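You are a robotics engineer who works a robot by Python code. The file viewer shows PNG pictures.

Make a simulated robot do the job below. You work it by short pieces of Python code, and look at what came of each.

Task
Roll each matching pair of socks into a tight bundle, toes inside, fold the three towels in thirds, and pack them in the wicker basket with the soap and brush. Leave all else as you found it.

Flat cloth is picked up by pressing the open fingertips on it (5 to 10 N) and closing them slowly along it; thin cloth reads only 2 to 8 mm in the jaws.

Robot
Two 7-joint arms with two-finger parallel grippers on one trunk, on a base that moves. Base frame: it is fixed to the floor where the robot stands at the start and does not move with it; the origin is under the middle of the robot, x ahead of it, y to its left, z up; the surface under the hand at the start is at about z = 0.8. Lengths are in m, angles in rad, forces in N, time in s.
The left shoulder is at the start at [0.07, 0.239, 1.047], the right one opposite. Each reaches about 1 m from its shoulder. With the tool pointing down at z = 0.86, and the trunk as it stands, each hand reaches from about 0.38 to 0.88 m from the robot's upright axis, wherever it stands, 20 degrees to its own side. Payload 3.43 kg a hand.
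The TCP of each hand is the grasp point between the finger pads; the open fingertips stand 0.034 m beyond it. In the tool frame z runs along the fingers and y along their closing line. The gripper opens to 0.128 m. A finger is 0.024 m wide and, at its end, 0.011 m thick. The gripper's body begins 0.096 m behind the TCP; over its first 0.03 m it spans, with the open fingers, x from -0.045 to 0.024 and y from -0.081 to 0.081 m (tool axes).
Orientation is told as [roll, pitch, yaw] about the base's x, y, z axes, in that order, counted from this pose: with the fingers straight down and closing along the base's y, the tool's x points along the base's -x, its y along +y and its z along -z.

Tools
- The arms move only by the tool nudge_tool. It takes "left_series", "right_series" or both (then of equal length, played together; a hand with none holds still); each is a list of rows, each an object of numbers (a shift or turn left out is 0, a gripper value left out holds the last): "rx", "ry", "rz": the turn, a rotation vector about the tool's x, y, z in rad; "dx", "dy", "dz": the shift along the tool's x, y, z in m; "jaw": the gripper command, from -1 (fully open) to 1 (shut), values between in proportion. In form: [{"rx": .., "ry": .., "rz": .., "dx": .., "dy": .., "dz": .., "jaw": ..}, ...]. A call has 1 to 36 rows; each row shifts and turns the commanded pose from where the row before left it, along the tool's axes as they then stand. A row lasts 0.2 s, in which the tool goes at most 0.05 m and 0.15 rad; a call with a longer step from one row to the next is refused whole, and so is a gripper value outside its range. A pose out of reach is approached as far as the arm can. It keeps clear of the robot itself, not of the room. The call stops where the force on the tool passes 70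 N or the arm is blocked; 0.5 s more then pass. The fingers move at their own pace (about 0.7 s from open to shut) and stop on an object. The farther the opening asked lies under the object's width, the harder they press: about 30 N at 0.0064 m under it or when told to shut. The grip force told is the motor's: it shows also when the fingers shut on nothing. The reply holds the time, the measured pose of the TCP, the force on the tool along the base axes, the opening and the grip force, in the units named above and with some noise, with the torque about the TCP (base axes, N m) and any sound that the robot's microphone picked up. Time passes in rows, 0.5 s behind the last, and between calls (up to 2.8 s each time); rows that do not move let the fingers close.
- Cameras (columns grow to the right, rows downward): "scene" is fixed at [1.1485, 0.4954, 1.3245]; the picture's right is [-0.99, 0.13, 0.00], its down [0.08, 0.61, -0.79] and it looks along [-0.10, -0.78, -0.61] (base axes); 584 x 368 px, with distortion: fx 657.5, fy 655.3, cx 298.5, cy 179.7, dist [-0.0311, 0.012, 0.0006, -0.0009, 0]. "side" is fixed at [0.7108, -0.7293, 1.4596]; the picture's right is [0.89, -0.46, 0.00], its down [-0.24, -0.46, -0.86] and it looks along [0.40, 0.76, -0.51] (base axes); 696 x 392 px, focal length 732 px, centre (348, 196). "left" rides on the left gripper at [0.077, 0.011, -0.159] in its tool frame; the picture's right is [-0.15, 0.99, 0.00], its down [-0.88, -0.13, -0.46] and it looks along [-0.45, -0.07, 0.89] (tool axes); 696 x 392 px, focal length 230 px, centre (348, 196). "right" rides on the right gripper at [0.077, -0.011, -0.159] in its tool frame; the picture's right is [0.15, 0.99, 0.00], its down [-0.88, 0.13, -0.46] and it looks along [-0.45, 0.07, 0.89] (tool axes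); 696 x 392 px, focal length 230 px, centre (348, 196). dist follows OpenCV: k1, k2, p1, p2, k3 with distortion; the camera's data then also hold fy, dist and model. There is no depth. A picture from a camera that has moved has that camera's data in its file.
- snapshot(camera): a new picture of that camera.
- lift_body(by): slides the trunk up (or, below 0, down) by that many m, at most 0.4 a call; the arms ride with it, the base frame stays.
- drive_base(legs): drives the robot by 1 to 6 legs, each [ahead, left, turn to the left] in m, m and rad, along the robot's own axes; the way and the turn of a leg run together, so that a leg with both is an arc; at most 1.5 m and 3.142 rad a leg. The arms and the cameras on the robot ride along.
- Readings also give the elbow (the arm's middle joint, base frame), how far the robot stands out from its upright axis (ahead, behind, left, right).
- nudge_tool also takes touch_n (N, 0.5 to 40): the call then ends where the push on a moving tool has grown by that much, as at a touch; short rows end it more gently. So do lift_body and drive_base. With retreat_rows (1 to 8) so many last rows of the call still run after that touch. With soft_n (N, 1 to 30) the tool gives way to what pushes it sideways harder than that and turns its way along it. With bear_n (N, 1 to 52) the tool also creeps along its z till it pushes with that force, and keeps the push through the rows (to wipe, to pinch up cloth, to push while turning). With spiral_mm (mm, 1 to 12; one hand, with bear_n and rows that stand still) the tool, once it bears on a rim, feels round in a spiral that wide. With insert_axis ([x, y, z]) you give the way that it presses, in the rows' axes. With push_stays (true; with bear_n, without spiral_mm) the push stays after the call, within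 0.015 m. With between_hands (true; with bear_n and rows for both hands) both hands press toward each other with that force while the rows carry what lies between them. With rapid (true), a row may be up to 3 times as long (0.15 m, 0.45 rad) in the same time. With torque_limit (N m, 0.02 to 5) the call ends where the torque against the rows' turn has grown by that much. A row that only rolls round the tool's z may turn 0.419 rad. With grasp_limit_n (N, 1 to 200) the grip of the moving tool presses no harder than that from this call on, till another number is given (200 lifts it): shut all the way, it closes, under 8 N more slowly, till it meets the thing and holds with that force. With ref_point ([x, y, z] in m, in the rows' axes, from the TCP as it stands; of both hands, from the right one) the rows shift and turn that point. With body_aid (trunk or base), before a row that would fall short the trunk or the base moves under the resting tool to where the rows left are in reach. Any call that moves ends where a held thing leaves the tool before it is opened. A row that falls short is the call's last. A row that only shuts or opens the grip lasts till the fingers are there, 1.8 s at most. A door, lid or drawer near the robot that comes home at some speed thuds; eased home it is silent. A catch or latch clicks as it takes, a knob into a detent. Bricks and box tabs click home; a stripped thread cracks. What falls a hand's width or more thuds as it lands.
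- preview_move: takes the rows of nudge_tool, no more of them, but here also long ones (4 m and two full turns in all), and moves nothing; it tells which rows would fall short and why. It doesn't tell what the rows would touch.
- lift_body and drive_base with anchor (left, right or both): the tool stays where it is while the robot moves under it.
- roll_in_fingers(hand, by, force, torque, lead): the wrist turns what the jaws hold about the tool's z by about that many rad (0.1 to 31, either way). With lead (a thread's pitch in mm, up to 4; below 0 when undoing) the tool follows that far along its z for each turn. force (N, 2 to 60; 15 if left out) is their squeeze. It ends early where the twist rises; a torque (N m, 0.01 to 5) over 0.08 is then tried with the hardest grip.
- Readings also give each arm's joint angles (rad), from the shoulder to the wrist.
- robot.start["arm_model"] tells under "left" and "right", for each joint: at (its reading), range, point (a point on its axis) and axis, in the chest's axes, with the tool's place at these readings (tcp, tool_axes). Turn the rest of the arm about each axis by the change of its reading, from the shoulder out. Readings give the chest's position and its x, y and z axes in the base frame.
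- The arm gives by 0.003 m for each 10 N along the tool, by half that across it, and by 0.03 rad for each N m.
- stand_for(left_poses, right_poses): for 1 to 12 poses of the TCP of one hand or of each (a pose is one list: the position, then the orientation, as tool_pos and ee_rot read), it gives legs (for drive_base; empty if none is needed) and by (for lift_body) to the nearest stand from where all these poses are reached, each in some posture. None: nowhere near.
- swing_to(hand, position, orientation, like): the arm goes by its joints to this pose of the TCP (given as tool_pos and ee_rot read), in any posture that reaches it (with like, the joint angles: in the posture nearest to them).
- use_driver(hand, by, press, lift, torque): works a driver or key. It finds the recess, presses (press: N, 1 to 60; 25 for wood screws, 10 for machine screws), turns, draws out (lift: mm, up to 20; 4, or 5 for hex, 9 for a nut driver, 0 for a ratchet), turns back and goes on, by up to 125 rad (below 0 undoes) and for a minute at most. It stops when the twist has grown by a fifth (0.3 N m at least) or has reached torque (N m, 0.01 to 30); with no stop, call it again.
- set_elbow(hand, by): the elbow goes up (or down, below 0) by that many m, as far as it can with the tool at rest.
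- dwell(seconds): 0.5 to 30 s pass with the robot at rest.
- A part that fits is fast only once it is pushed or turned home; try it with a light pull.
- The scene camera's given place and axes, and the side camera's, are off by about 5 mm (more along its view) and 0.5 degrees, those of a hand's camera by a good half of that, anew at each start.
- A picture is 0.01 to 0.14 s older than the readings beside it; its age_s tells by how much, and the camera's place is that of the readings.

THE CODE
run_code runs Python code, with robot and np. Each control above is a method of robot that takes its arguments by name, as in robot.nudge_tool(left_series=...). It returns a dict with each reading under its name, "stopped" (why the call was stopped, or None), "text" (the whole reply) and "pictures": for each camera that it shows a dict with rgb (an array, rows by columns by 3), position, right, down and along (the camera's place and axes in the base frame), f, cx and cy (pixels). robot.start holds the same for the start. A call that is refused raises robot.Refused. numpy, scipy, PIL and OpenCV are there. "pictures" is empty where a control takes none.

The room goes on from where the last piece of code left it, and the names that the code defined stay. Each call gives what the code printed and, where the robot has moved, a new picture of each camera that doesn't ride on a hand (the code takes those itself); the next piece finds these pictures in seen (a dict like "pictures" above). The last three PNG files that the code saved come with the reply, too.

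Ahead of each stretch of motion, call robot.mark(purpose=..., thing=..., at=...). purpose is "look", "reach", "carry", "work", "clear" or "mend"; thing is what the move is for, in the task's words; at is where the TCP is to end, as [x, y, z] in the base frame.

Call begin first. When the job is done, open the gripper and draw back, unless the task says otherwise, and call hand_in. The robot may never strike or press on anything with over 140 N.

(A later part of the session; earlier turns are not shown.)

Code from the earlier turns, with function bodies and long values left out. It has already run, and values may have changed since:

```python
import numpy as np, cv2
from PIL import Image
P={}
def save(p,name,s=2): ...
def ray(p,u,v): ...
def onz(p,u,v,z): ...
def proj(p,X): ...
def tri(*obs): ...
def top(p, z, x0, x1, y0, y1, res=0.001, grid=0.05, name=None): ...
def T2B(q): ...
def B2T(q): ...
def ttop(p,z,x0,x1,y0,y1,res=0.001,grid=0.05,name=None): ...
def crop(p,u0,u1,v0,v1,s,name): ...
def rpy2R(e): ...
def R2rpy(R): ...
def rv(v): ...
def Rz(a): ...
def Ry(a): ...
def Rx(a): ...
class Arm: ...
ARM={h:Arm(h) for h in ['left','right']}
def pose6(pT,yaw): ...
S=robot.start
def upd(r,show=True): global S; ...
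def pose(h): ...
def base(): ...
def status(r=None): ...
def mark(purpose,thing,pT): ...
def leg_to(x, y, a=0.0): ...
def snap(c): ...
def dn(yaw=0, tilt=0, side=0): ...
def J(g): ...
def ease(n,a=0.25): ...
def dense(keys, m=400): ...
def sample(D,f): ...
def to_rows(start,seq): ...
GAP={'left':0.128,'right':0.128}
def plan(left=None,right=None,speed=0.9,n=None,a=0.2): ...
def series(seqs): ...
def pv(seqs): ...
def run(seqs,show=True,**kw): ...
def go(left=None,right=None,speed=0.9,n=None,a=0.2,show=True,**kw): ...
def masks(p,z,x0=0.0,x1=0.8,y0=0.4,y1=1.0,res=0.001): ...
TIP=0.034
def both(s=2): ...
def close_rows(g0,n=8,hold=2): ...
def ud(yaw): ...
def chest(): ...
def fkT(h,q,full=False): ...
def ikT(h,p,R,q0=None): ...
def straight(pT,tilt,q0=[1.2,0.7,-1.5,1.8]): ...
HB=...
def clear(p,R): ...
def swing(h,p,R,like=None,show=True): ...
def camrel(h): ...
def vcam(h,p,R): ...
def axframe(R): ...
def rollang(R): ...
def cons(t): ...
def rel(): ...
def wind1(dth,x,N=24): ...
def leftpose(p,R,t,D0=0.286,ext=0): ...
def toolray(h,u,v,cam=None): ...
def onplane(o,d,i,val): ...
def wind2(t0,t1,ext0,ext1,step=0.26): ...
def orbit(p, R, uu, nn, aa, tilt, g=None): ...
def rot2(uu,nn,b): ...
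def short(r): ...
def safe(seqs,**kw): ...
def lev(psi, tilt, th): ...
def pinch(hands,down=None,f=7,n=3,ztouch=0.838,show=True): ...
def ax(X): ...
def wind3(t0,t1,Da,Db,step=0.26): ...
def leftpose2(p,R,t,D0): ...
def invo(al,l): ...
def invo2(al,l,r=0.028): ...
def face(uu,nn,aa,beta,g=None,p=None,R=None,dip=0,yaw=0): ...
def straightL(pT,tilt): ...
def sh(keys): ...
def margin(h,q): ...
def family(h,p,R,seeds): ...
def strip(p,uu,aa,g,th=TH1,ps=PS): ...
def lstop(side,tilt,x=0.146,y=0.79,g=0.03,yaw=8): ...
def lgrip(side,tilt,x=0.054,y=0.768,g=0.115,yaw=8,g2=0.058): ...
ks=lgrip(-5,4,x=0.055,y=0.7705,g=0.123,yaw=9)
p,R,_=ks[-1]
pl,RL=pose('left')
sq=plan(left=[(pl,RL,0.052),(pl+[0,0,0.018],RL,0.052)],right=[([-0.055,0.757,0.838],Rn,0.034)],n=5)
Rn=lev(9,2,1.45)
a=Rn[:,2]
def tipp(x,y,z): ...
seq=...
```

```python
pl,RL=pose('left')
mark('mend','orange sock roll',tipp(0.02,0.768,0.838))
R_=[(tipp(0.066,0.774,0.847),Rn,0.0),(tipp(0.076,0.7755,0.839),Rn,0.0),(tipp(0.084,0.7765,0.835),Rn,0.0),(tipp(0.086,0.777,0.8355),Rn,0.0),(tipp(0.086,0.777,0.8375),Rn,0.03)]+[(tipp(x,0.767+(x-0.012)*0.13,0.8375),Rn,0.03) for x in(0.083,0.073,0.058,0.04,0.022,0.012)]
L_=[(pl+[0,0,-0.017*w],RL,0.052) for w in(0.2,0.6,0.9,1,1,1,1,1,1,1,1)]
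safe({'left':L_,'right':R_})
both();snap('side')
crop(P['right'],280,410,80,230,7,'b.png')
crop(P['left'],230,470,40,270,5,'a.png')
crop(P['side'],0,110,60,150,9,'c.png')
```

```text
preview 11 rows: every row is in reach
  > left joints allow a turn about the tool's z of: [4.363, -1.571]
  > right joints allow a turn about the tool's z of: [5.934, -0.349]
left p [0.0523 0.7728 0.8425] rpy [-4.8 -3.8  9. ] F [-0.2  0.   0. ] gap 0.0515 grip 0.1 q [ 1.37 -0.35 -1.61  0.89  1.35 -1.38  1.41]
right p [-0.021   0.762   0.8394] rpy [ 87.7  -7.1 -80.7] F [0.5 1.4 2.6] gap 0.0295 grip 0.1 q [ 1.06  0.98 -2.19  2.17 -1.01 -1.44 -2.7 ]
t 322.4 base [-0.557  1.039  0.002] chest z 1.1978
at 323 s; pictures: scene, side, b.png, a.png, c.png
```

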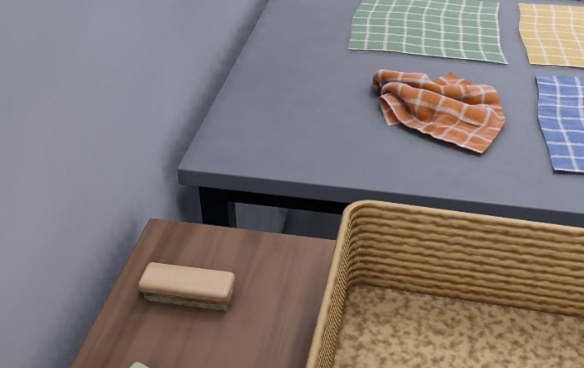

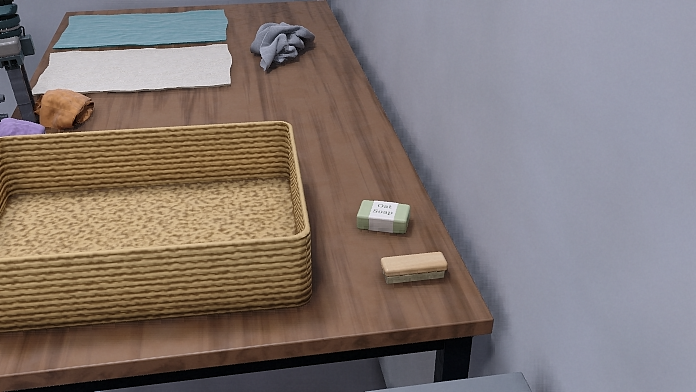

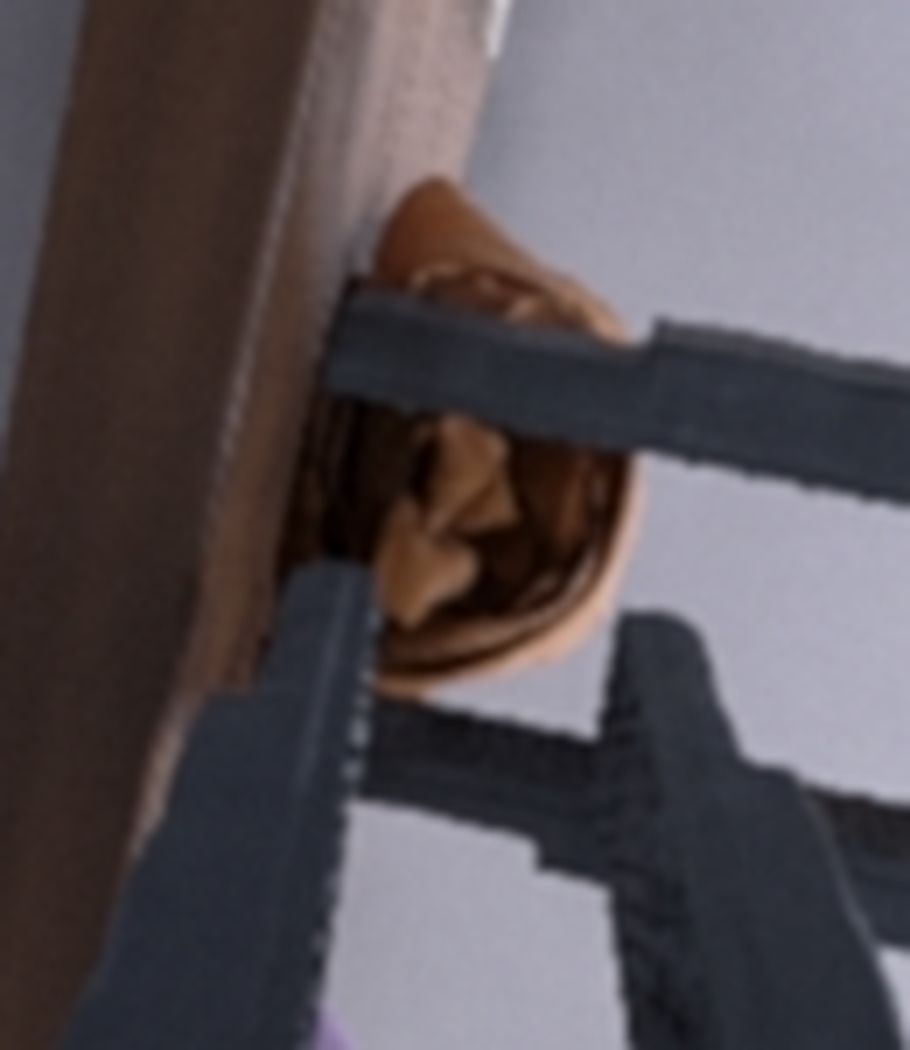

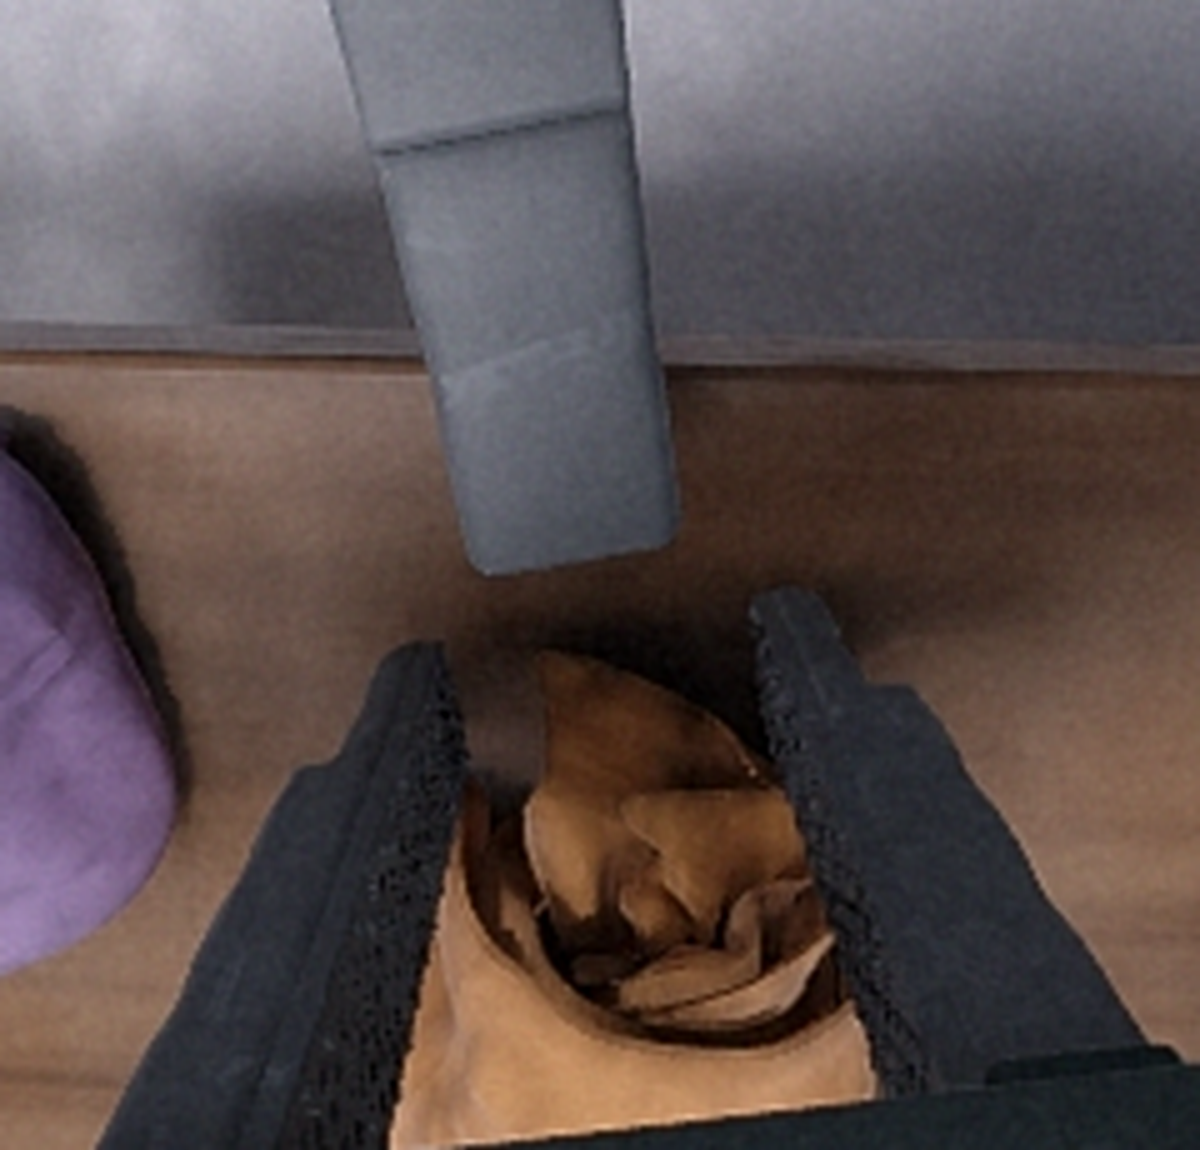

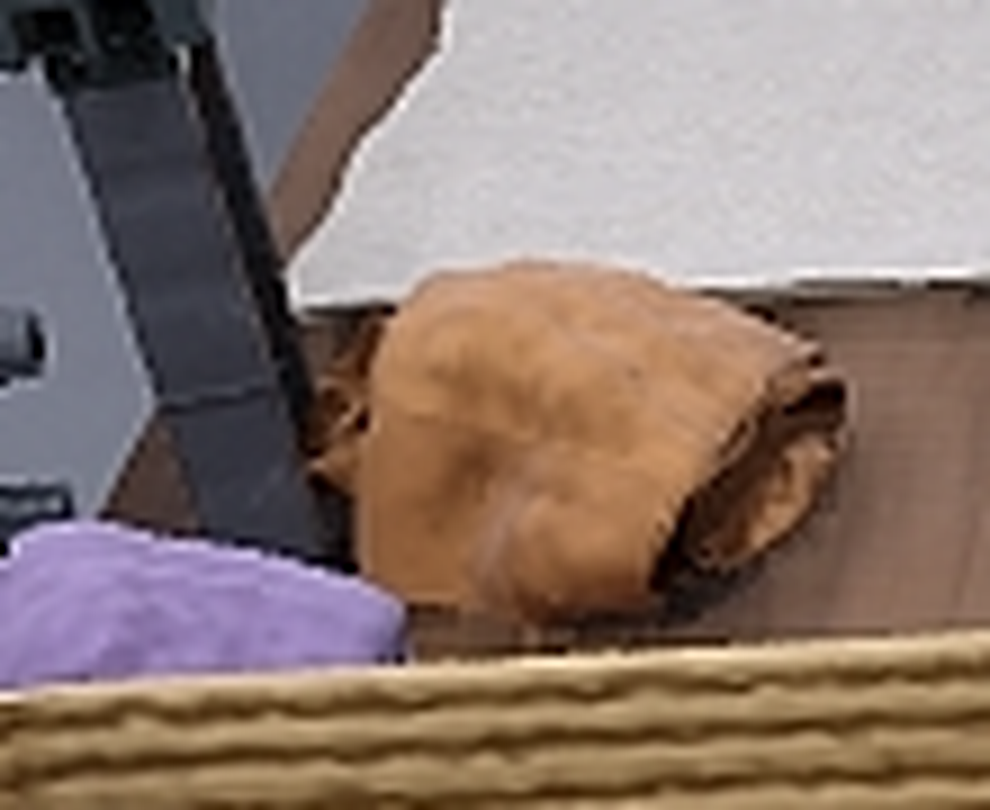

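```python
c_,C_=chest();print(c_,base(),C_.round(3))
def fo(h,lean=0,yaw=0): return Rz(np.radians(yaw))@Ry(np.radians(lean))@dn(-90 if h=='left' else 90)
QL=np.array([1.5,0.5,-1.5,1.6,1.7,-1.4,0.0]);QR=np.array([1.5,0.5,-1.5,1.6,-1.7,1.4,0.0])
rs=np.random.RandomState(0)
def best(h,p,R,b,cz,ntry=14):
    c=np.array([b[0],b[1],cz]);C=Rz(b[2]);q0=QL if h=='left' else QR;bst=(-1,None)
    for k in range(ntry):
        s=q0+(rs.randn(7)*[0.5,0.5,0.6,0.4,0.6,0.3,0.5] if k else 0)
        s=np.clip(s,ARM[h].rng[:,0]+0.1,ARM[h].rng[:,1]-0.1)
        q,e=ARM[h].ik(C.T@(np.asarray(p)-c),C.T@R,s)
        if e<1e-3 and q[5]*q0[5]>0:
            m=margin(h,q).min()
            if m>bst[0]: bst=(m,q)
    return bst
ps=[(0.06,0.838,0),(0.17,0.96,15),(0.29,0.85,40),(0.29,0.85,25),(0.44,0.838,0),(0.33,0.96,-15),(0.20,0.85,-40)]
for cz in(1.2,1.3,1.4):
    for bx in(-0.36,-0.3,-0.24,-0.18):
        print(cz,bx,[round(best('left',[x,1.165,z],fo('left',l),[bx,1.045,0],cz)[0],2) for x,z,l in ps])
```

```text
[-0.55426955  1.03372804  1.1978    ] [-0.55723333  1.03856808  0.00219663] [[ 1.    -0.005  0.004]
 [ 0.005  1.    -0.002]
 [-0.004  0.002  1.   ]]
1.2 -0.36 [np.float64(0.26), np.float64(0.61), np.float64(0.08), np.float64(0.43), np.float64(0.48), np.float64(0.69), np.float64(0.27)]
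1.2 -0.3 [np.float64(0.09), np.float64(0.53), np.float64(0.26), np.float64(0.51), np.float64(0.68), np.float64(0.66), np.float64(0.12)]
1.2 -0.24 [-1, np.float64(0.34), np.float64(0.44), np.float64(0.59), np.float64(0.72), np.float64(0.46), -1]
1.2 -0.18 [-1, np.float64(0.17), np.float64(0.53), np.float64(0.59), np.float64(0.71), np.float64(0.28), -1]
1.3 -0.36 [np.float64(0.39), np.float64(0.56), -1, np.float64(0.51), -1, np.float64(0.76), np.float64(0.44)]
1.3 -0.3 [np.float64(0.24), np.float64(0.58), np.float64(0.37), np.float64(0.55), np.float64(0.62), np.float64(0.71), np.float64(0.3)]
1.3 -0.24 [np.float64(0.11), np.float64(0.39), np.float64(0.5), np.float64(0.64), np.float64(0.75), np.float64(0.51), np.float64(0.18)]
1.3 -0.18 [-1, np.float64(0.22), np.float64(0.53), np.float64(0.66), np.float64(0.74), np.float64(0.33), np.float64(0.08)]
1.4 -0.36 [np.float64(0.59), np.float64(0.68), -1, -1, -1, np.float64(0.81), np.float64(0.67)]
1.4 -0.3 [np.float64(0.45), np.float64(0.69), -1, np.float64(0.61), np.float64(0.45), np.float64(0.79), np.float64(0.53)]
1.4 -0.24 [np.float64(0.33), np.float64(0.51), np.float64(0.49), np.float64(0.65), np.float64(0.66), np.float64(0.62), np.float64(0.43)]
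1.4 -0.18 [np.float64(0.24), np.float64(0.34), np.float64(0.58), np.float64(0.69), np.float64(0.77), np.float64(0.45), np.float64(0.34)]
at 323 s; pictures: none, as the robot has not moved
```

```python
mark('clear','orange sock roll',pose('left')[0]+[0,0,0.18])
upd(robot.lift_body(by=0.18))
both();Pl0=P['left']
ttop(P['left'],0.825,-0.04,0.24,0.55,0.92,res=0.0004,grid=0.02,name='top0.png')
mark('reach','white towel',[0.3,1.045,1.02])
upd(robot.drive_base(legs=[leg_to(-0.25,1.045,0)]))
both()
```

```text
left p [0.0526 0.7728 1.0214] rpy [-4.8 -3.8  9. ] F [ 0.1  0.1 -0.2] gap 0.0515 grip 0.0 q [ 1.38 -0.35 -1.63  0.9   1.37 -1.37  1.42]
right p [-0.0211  0.7612  1.0182] rpy [ 87.7  -7.1 -80.7] F [0.2 2.  2. ] gap 0.0295 grip 0.0 q [ 1.07  0.98 -2.21  2.17 -1.01 -1.45 -2.7 ]
t 325.5 base [-0.557  1.039  0.002] chest z 1.3763
left p [0.3622 0.7795 1.0215] rpy [-4.8 -3.7  8.9] F [-0.  -0.2 -0.1] gap 0.0515 grip 0.0 q [ 1.38 -0.35 -1.63  0.91  1.37 -1.37  1.42]
right p [0.2883 0.768  1.0185] rpy [ 87.7  -7.1 -80.8] F [0.4 1.6 1.9] gap 0.0295 grip 0.1 q [ 1.07  0.98 -2.21  2.18 -1.01 -1.46 -2.7 ]
t 327.8 base [-0.25   1.045  0.006] chest z 1.3763
at 328 s; pictures: scene, side, top0.png, left.png, right.png
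```

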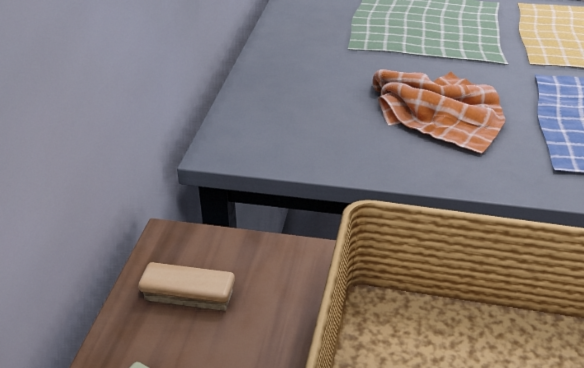

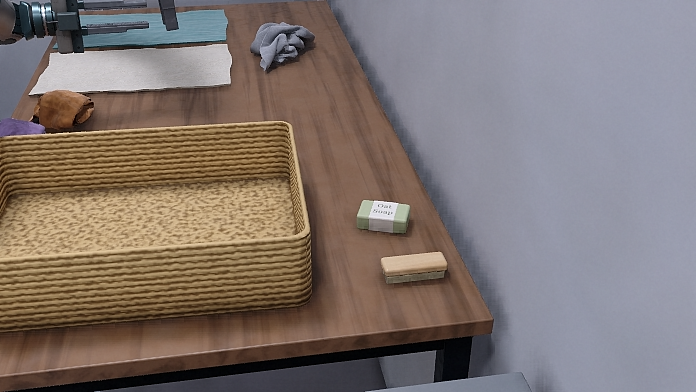

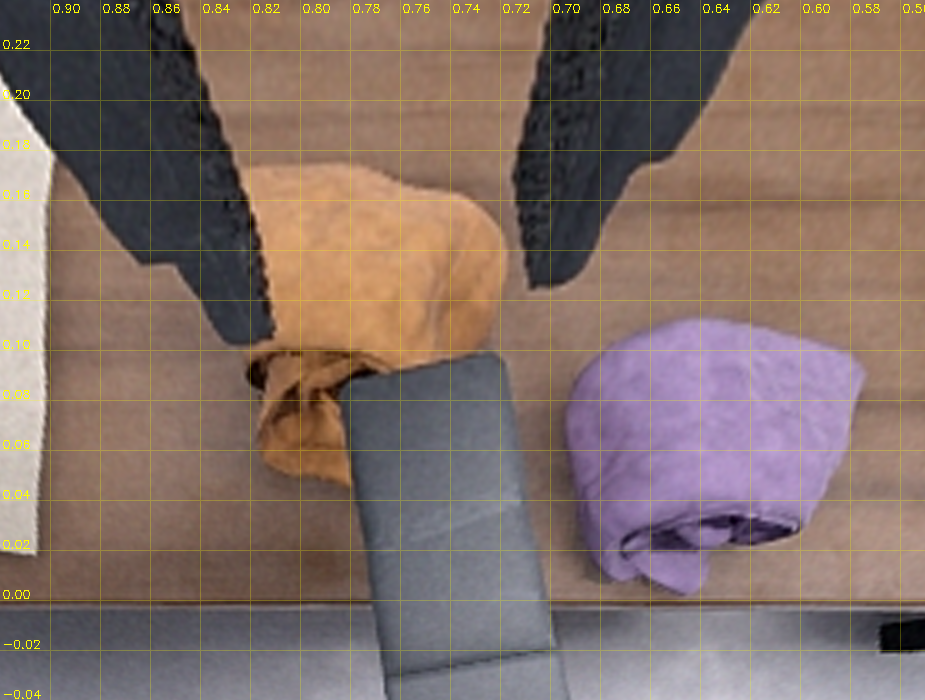

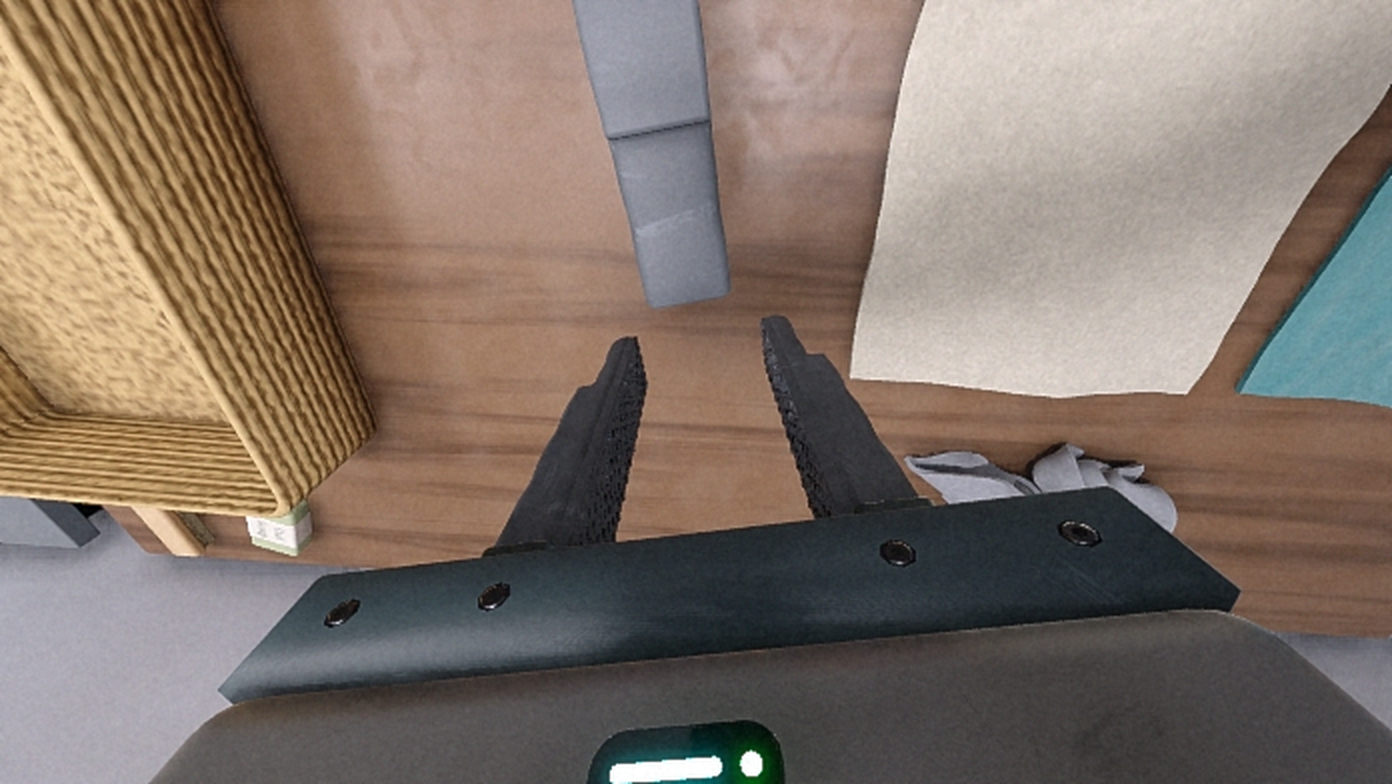

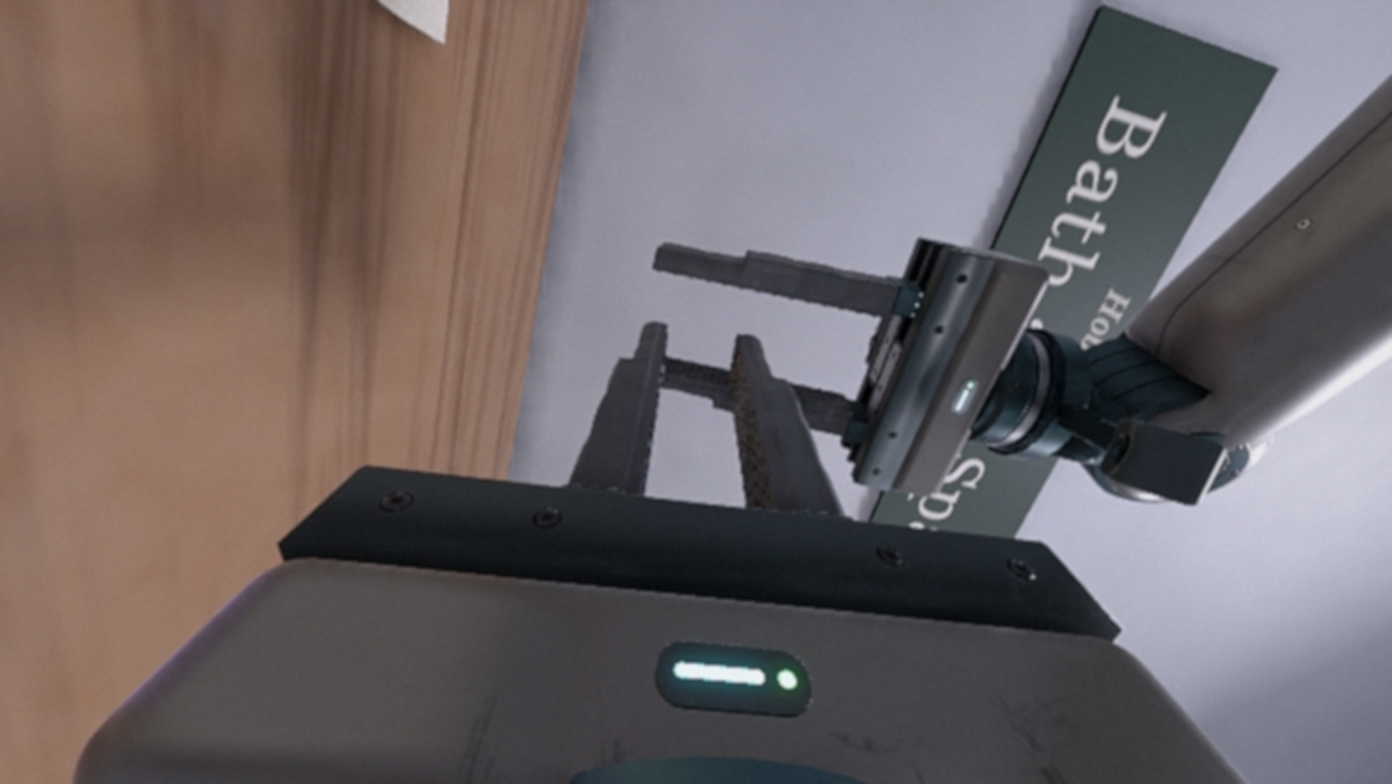

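```python
mark('reach','white towel',[0.17,1.165,0.98])
safe(plan(left=[([0.33,0.95,1.03],dn(-30),0.045),([0.17,1.165,0.98],fo('left'),0.036)]))
m,q=best('right',[0.17,0.925,0.98],fo('right'),base(),S['chest position'][2],30);print(m,q.round(2))
q0=np.array(S['right_joint angles'])
for w in np.linspace(0,1,9):
    p,R=fkT('right',q0+(q-q0)*w);print(p.round(3),round(clear(p,R),3))
```

```text
preview 17 rows: every row is in reach
  > left joints allow a turn about the tool's z of: [3.491, -3.142]
left p [0.1688 1.1659 0.9808] rpy [  0.2   0.1 -90. ] F [ 0.3 -0.1  0.1] gap 0.0365 grip 0.0 q [ 1.4   0.58 -1.89  2.25  1.19 -1.35  0.17]
right p [0.2877 0.7685 1.0193] rpy [ 87.7  -7.1 -80.8] F [0.9 1.4 2.1] gap 0.0295 grip 0.1 q [ 1.08  0.98 -2.21  2.17 -1.01 -1.45 -2.7 ]
t 331.7 base [-0.249  1.045  0.006] chest z 1.3752
0.05840225422991496 [ 1.87  0.27 -2.51  2.23 -1.9   0.73 -2.74]
[0.285 0.768 1.022] 0.14
[0.281 0.881 1.042] 0.158
[0.247 0.975 1.056] 0.174
[0.195 1.037 1.057] 0.178
[0.142 1.065 1.041] 0.163
[0.105 1.058 1.014] 0.138
[0.096 1.025 0.986] 0.118
[0.12  0.975 0.97 ] 0.115
[0.173 0.922 0.978] 0.144
at 332 s; pictures: scene, side
```

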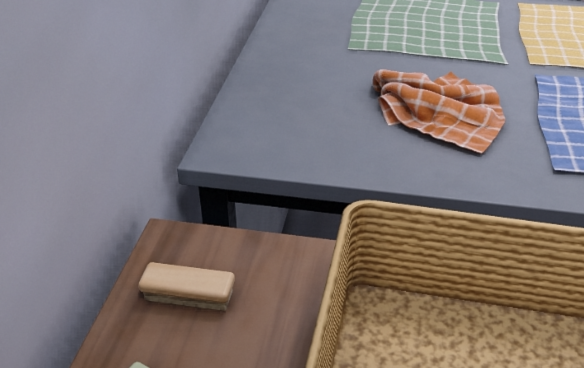

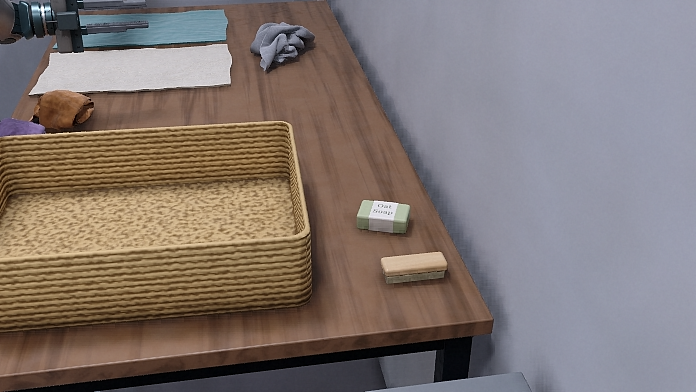

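```python
def fo(h,lean=0,yaw=0): return Rz(np.radians(yaw))@Ry(np.radians(lean))@dn(-90)
m,q=best('right',[0.17,0.925,0.98],fo('right'),base(),S['chest position'][2],30);print(m,q.round(2))
q2,e=ikT('right',[0.17,0.925,0.98],fo('right'),[1.3,0.7,-1.9,2.25,-1.1,1.35,-0.2]);print(q2.round(2),e)
q0=np.array(S['right_joint angles'])
for w in np.linspace(0,1,9):
    p,R=fkT('right',q0+(q2-q0)*w);X=HB@R.T+p;print(p.round(3),round(clear(p,R),3),X[:,1].max().round(3))
```

```text
0.2865341952680711 [ 1.51  0.54 -2.03  2.23 -1.92  1.22  0.19]
[ 1.46  0.56 -1.95  2.24 -1.93  1.29  0.18] 3.9382021060490405e-05
[0.285 0.768 1.022] 0.14 0.853
[0.278 0.879 1.037] 0.151 0.92
[0.241 0.969 1.048] 0.162 1.021
[0.187 1.028 1.047] 0.175 1.07
[0.134 1.052 1.031] 0.175 1.101
[0.1   1.045 1.006] 0.161 1.106
[0.095 1.014 0.98 ] 0.145 1.073
[0.121 0.971 0.968] 0.123 1.035
[0.17  0.925 0.98 ] 0.146 1.03
at 332 s; pictures: none, as the robot has not moved
```

```python
mark('reach','white towel',[0.17,0.925,0.98])
swing('right',[0.17,0.925,0.98],fo('right'),like=q2)
both()
a_=ttop(P['left'],0.805,-0.04,0.56,0.85,1.55,res=0.001,grid=0.05)
b_=ttop(P['right'],0.805,-0.04,0.56,0.6,1.3,res=0.001,grid=0.05)
Image.fromarray(np.hstack([a_,b_])).save('top.png')
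```

```text
left p [0.169  1.1668 0.9808] rpy [  0.1   0.1 -90. ] F [0.3 0.1 0. ] gap 0.0365 grip 0.0 q [ 1.4   0.58 -1.89  2.25  1.19 -1.35  0.17]
right p [0.1705 0.9257 0.9806] rpy [ -0.2  -0.1 -90. ] F [-0.3  1.   0.6] gap 0.0295 grip 0.1 q [ 1.42  0.56 -1.92  2.25 -1.94  1.33  0.18]
t 337.0 base [-0.249  1.045  0.006] chest z 1.3769
at 337 s; pictures: scene, side, left.png, right.png, top.png
```

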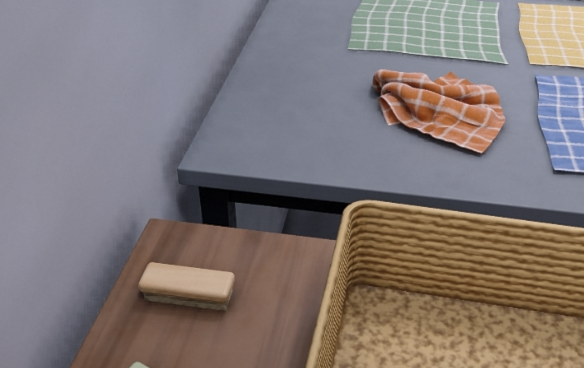

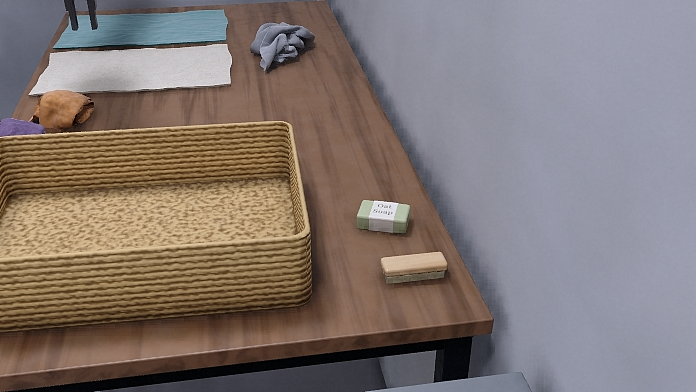

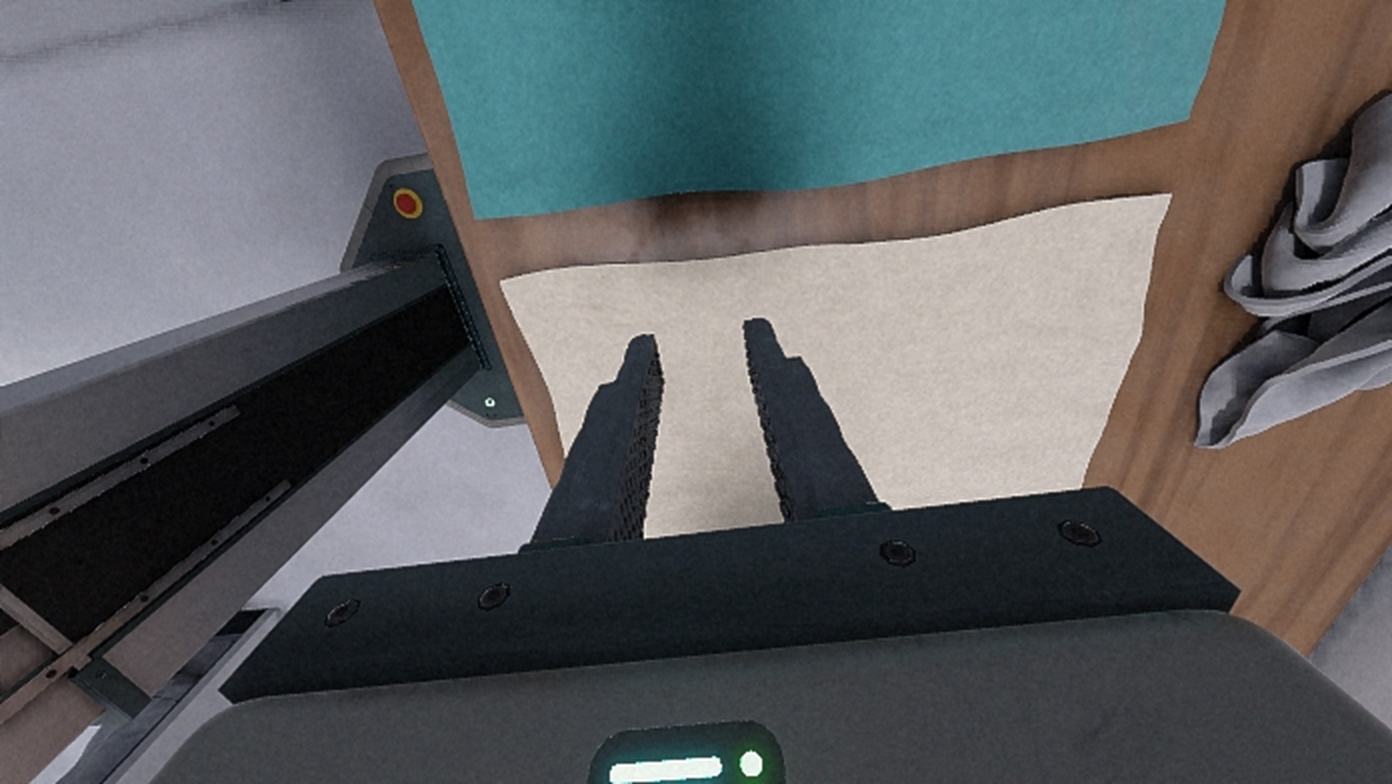

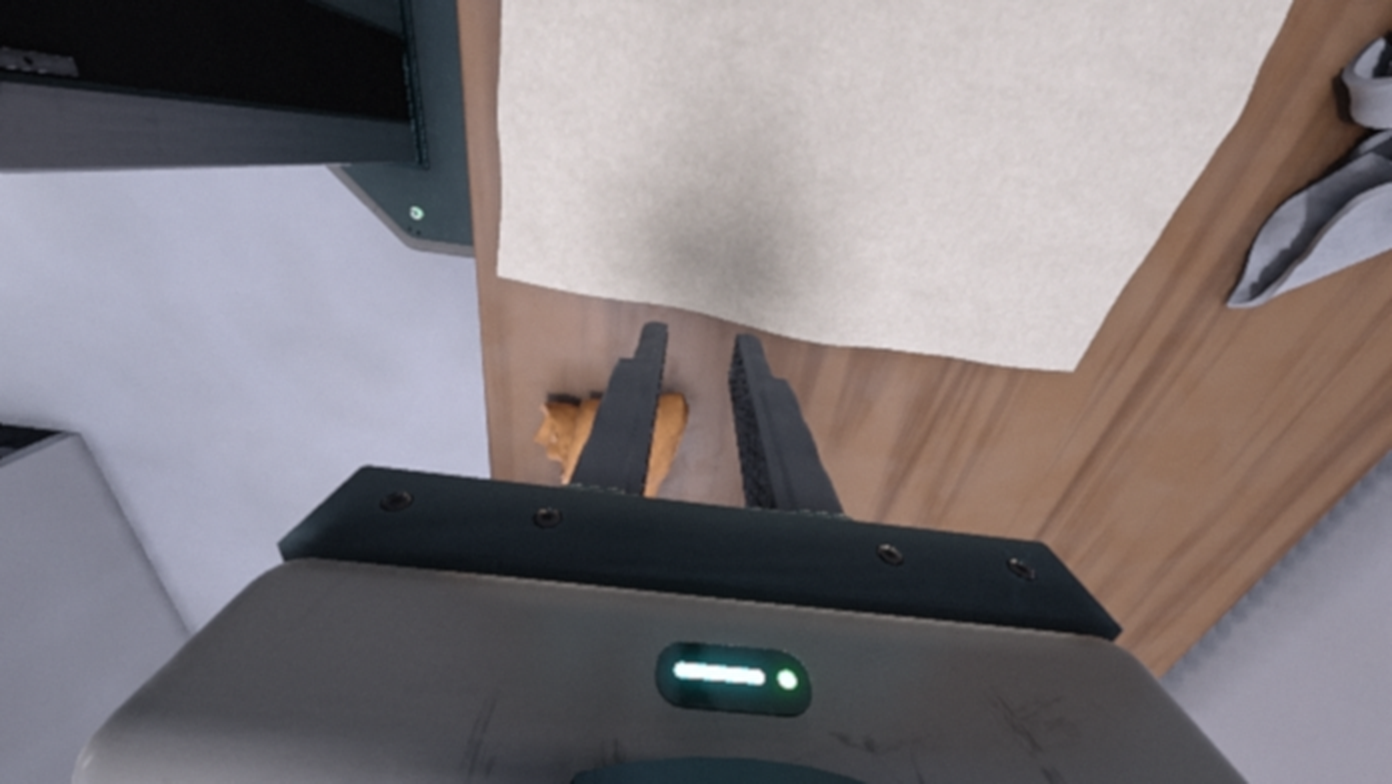

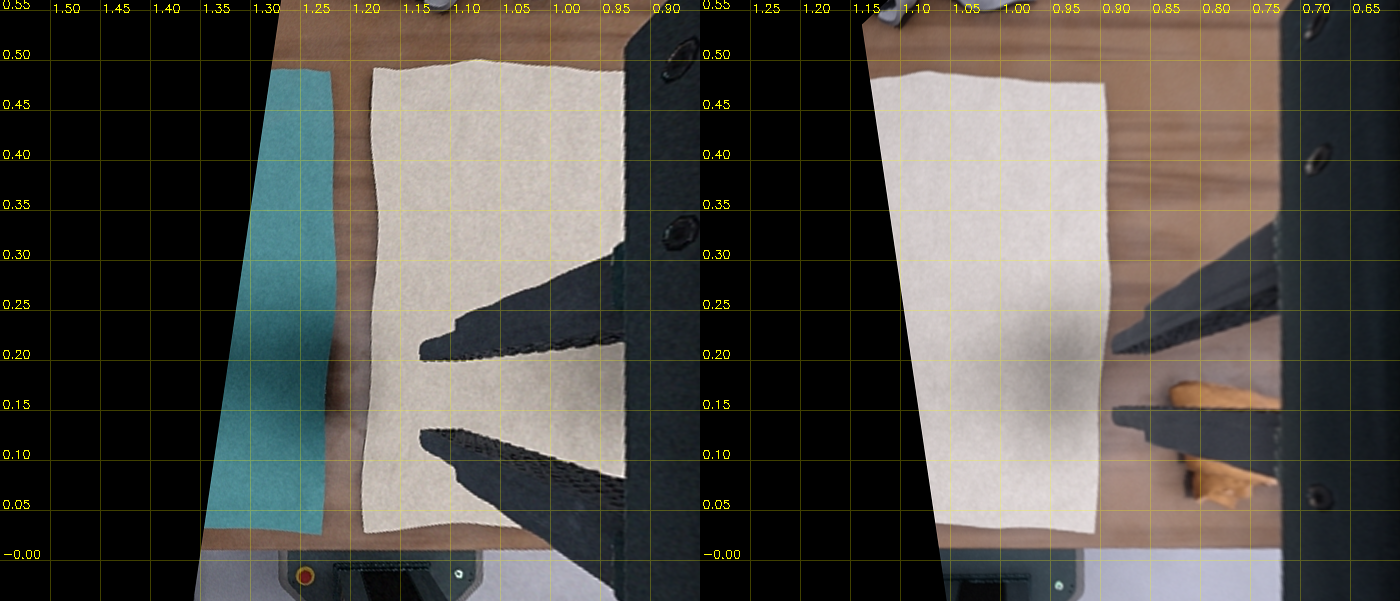

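```python
mark('reach','white towel',[0.056,1.165,0.838])
safe(plan(left=[([0.075,1.165,0.90],fo('left'),0.036),([0.056,1.165,0.85],fo('left'),0.036)],right=[([0.075,0.927,0.90],fo('right'),0.036),([0.056,0.927,0.85],fo('right'),0.036)],speed=0.8))
def two(z=0.805,x0=-0.02,x1=0.16,w=0.1,res=0.0004,grid=0.02):
    both();ims=[ttop(P[h],z,x0,x1,pose(h)[0][1]-w,pose(h)[0][1]+w,res=res,grid=grid) for h in('left','right')]
    n=min(i.shape[0] for i in ims);Image.fromarray(np.hstack([i[:n] for i in ims])).save('top.png')
two()
```

```text
preview 6 rows: every row is in reach
  > left joints allow a turn about the tool's z of: [3.84, -3.665]
  > right joints allow a turn about the tool's z of: [3.665, -3.84]
left p [0.0559 1.1632 0.8492] rpy [  0.1  -0.2 -89.9] F [ 0.3 -0.1 -0.1] gap 0.0365 grip 0.1 q [ 1.08  0.52 -2.06  2.27  0.74 -1.35  0.38]
right p [0.0556 0.9266 0.849 ] rpy [  0.2  -0.1 -90.1] F [-0.   0.7  0.8] gap 0.0354 grip 0.2 q [ 1.1   0.51 -2.09  2.27 -2.4   1.34  0.42]
t 339.6 base [-0.249  1.045  0.006] chest z 1.3765
at 340 s; pictures: scene, side, left.png, right.png, top.png
```

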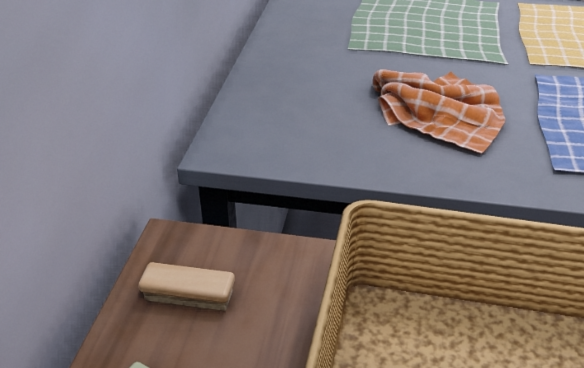

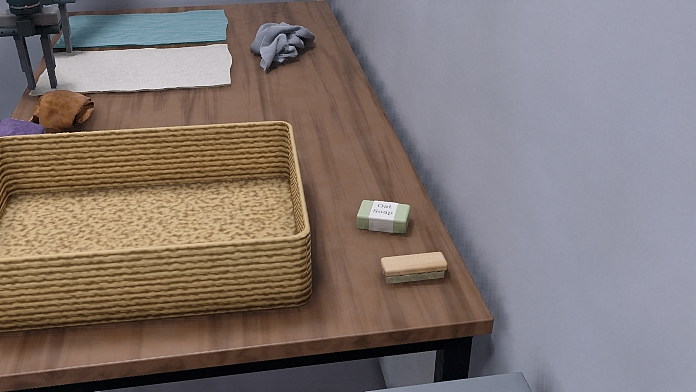

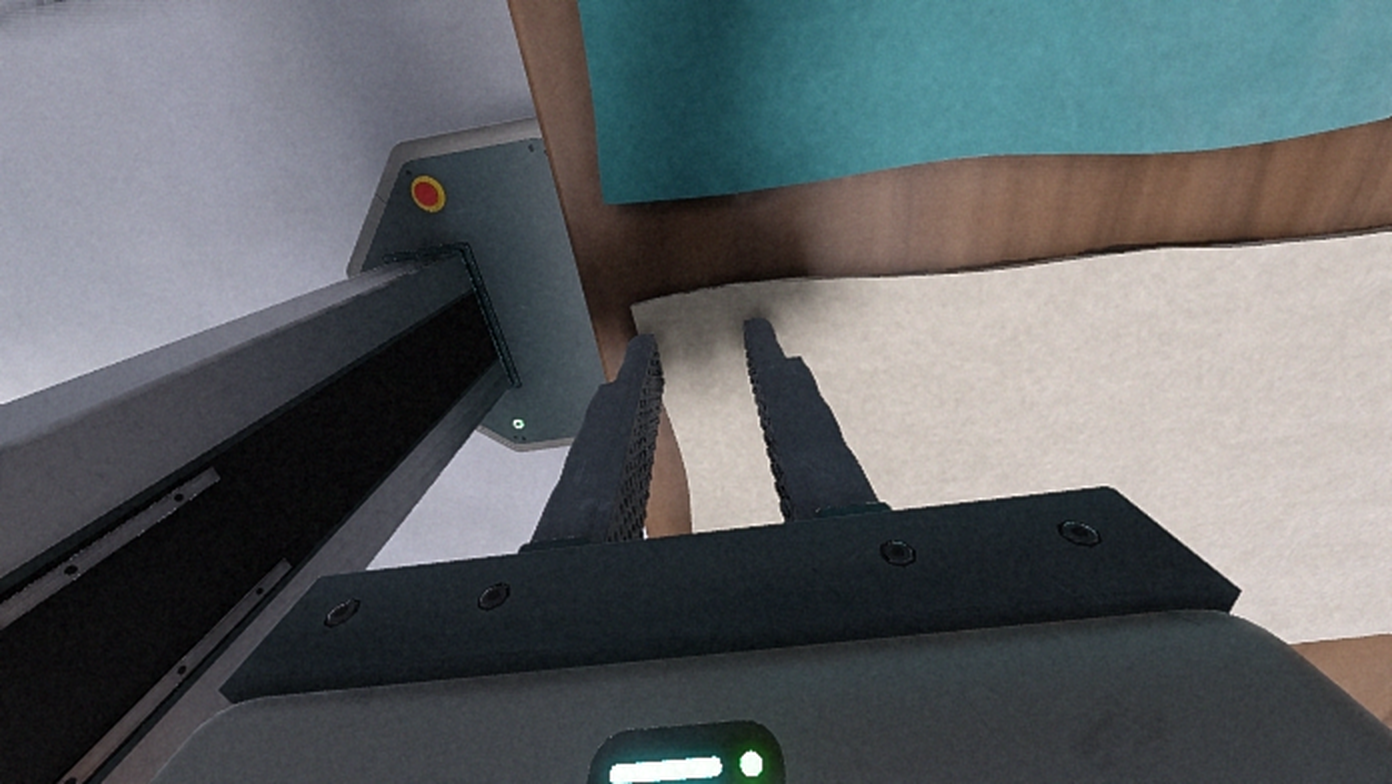

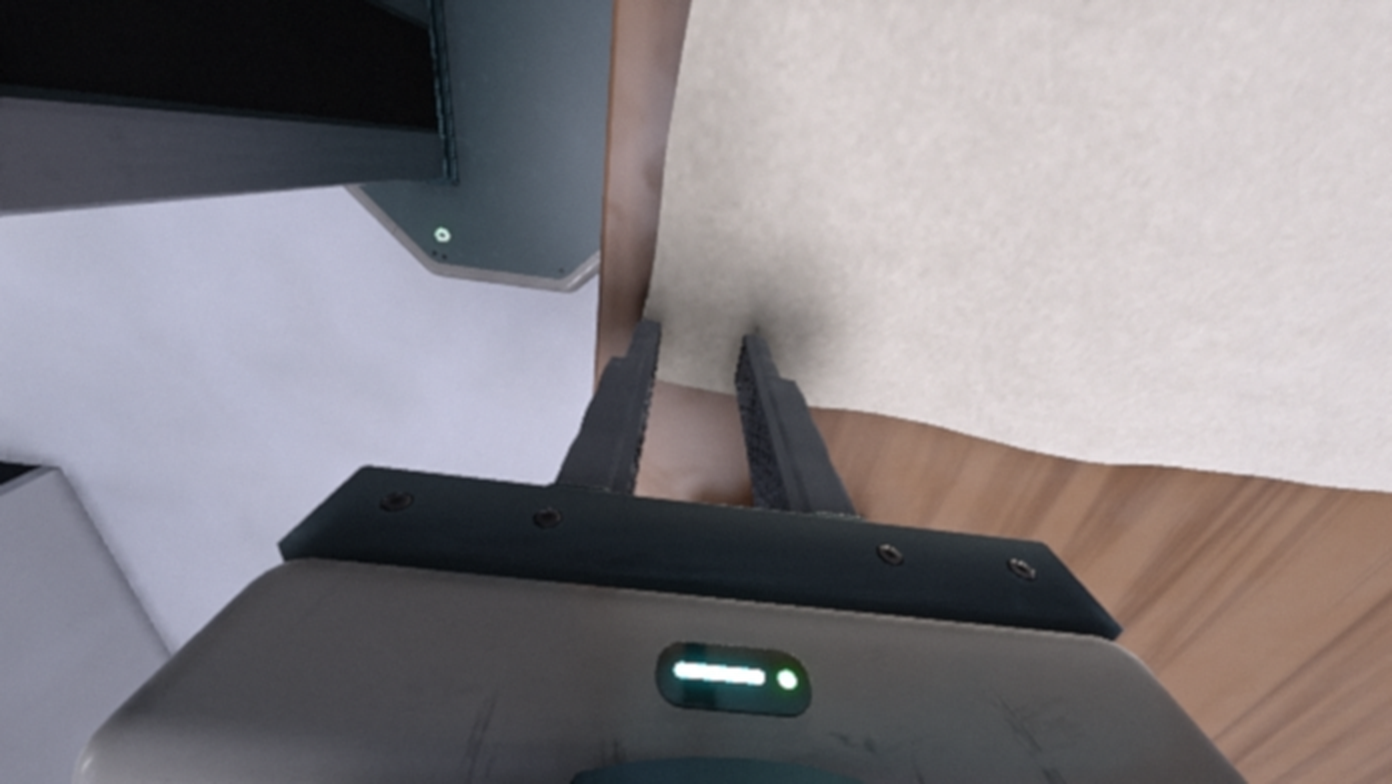

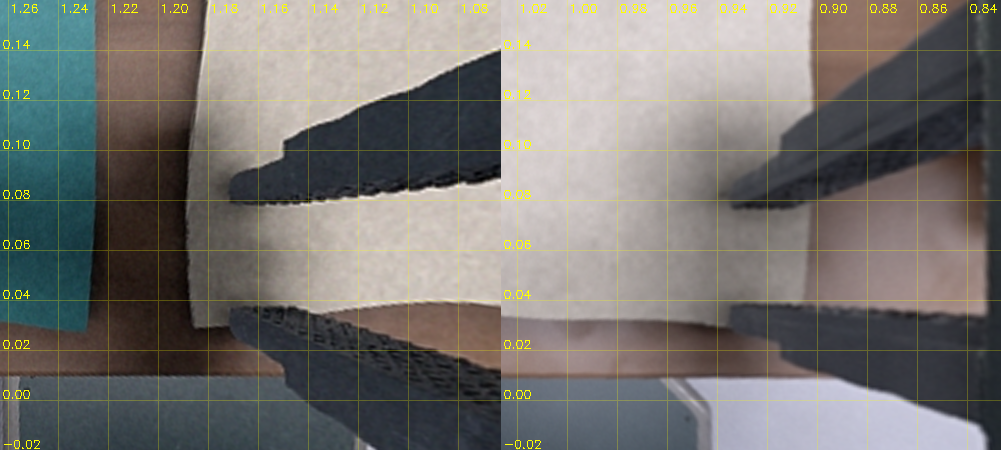

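```python
def pinch2(hands,pre=None,shift=None,f=7,n=3,ztouch=0.839,show=True,nb=4):
    ser={}
    for h in hands:
        p,R=pose(h);d=np.array([0,0,min(0,ztouch-p[2])])
        if pre and h in pre: d=d+np.r_[pre[h],0]
        d=R.T@d
        ser[h+'_series']=[dict(dx=d[0]*u,dy=d[1]*u,dz=d[2]*w) for u,w in((0.8,0.55),(0.2,0.45))]+[dict(dz=0.0)]*nb
    upd(robot.nudge_tool(**ser,bear_n=f),show)
    ser={}
    for h in hands:
        p,R=pose(h);g=S[h+'_finger_gap']
        s=np.zeros(3) if shift is None else R.T@(np.r_[shift[h] if isinstance(shift,dict) else shift,0]*g/2)
        ser[h+'_series']=[dict(dx=s[0]/n,dy=s[1]/n,jaw=J(g*(1-(i+1)/n))) for i in range(n)]+[dict(jaw=1.0)];GAP[h]=0
    upd(robot.nudge_tool(**ser,bear_n=f),show)
mark('work','white towel',[0.072,1.165,0.837])
pinch2(['left','right'],pre={'left':[0.002,0.002],'right':[0.0005,-0.001]},shift=[0.85,0])
two()
```

```text
> left joints allow a turn about the tool's z of: [3.84, -3.84]
  > right joints allow a turn about the tool's z of: [3.665, -3.84]
left p [0.0565 1.1646 0.8375] rpy [  0.1  -0.4 -90. ] F [-1.3 -0.8  7.8] gap 0.0365 grip 0.0 q [ 1.06  0.52 -2.07  2.24  0.73 -1.33  0.37]
right p [0.0555 0.9257 0.8376] rpy [  0.3  -0.1 -90. ] F [-0.  -0.3  7.5] gap 0.0354 grip 0.0 q [ 1.08  0.51 -2.1   2.25 -2.42  1.33  0.41]
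t 341.0 base [-0.249  1.045  0.006] chest z 1.3765
  > left joints allow a turn about the tool's z of: [3.665, -3.84]
  > right joints allow a turn about the tool's z of: [3.665, -3.665]
left p [0.0715 1.1649 0.8375] rpy [ -0.4  -0.3 -90.2] F [-2.2  0.3  8. ] gap 0.0044 grip 26.6 q [ 1.09  0.53 -2.06  2.21  0.77 -1.3   0.32]
right p [0.0699 0.9263 0.8379] rpy [ -0.1   0.1 -89.8] F [-2.4  0.8  5.6] gap 0.0066 grip 5.0 q [ 1.1   0.51 -2.08  2.22 -2.38  1.3   0.36]
t 342.4 base [-0.25   1.045  0.008] chest z 1.3765
at 342 s; pictures: scene, side, left.png, right.png, top.png
```

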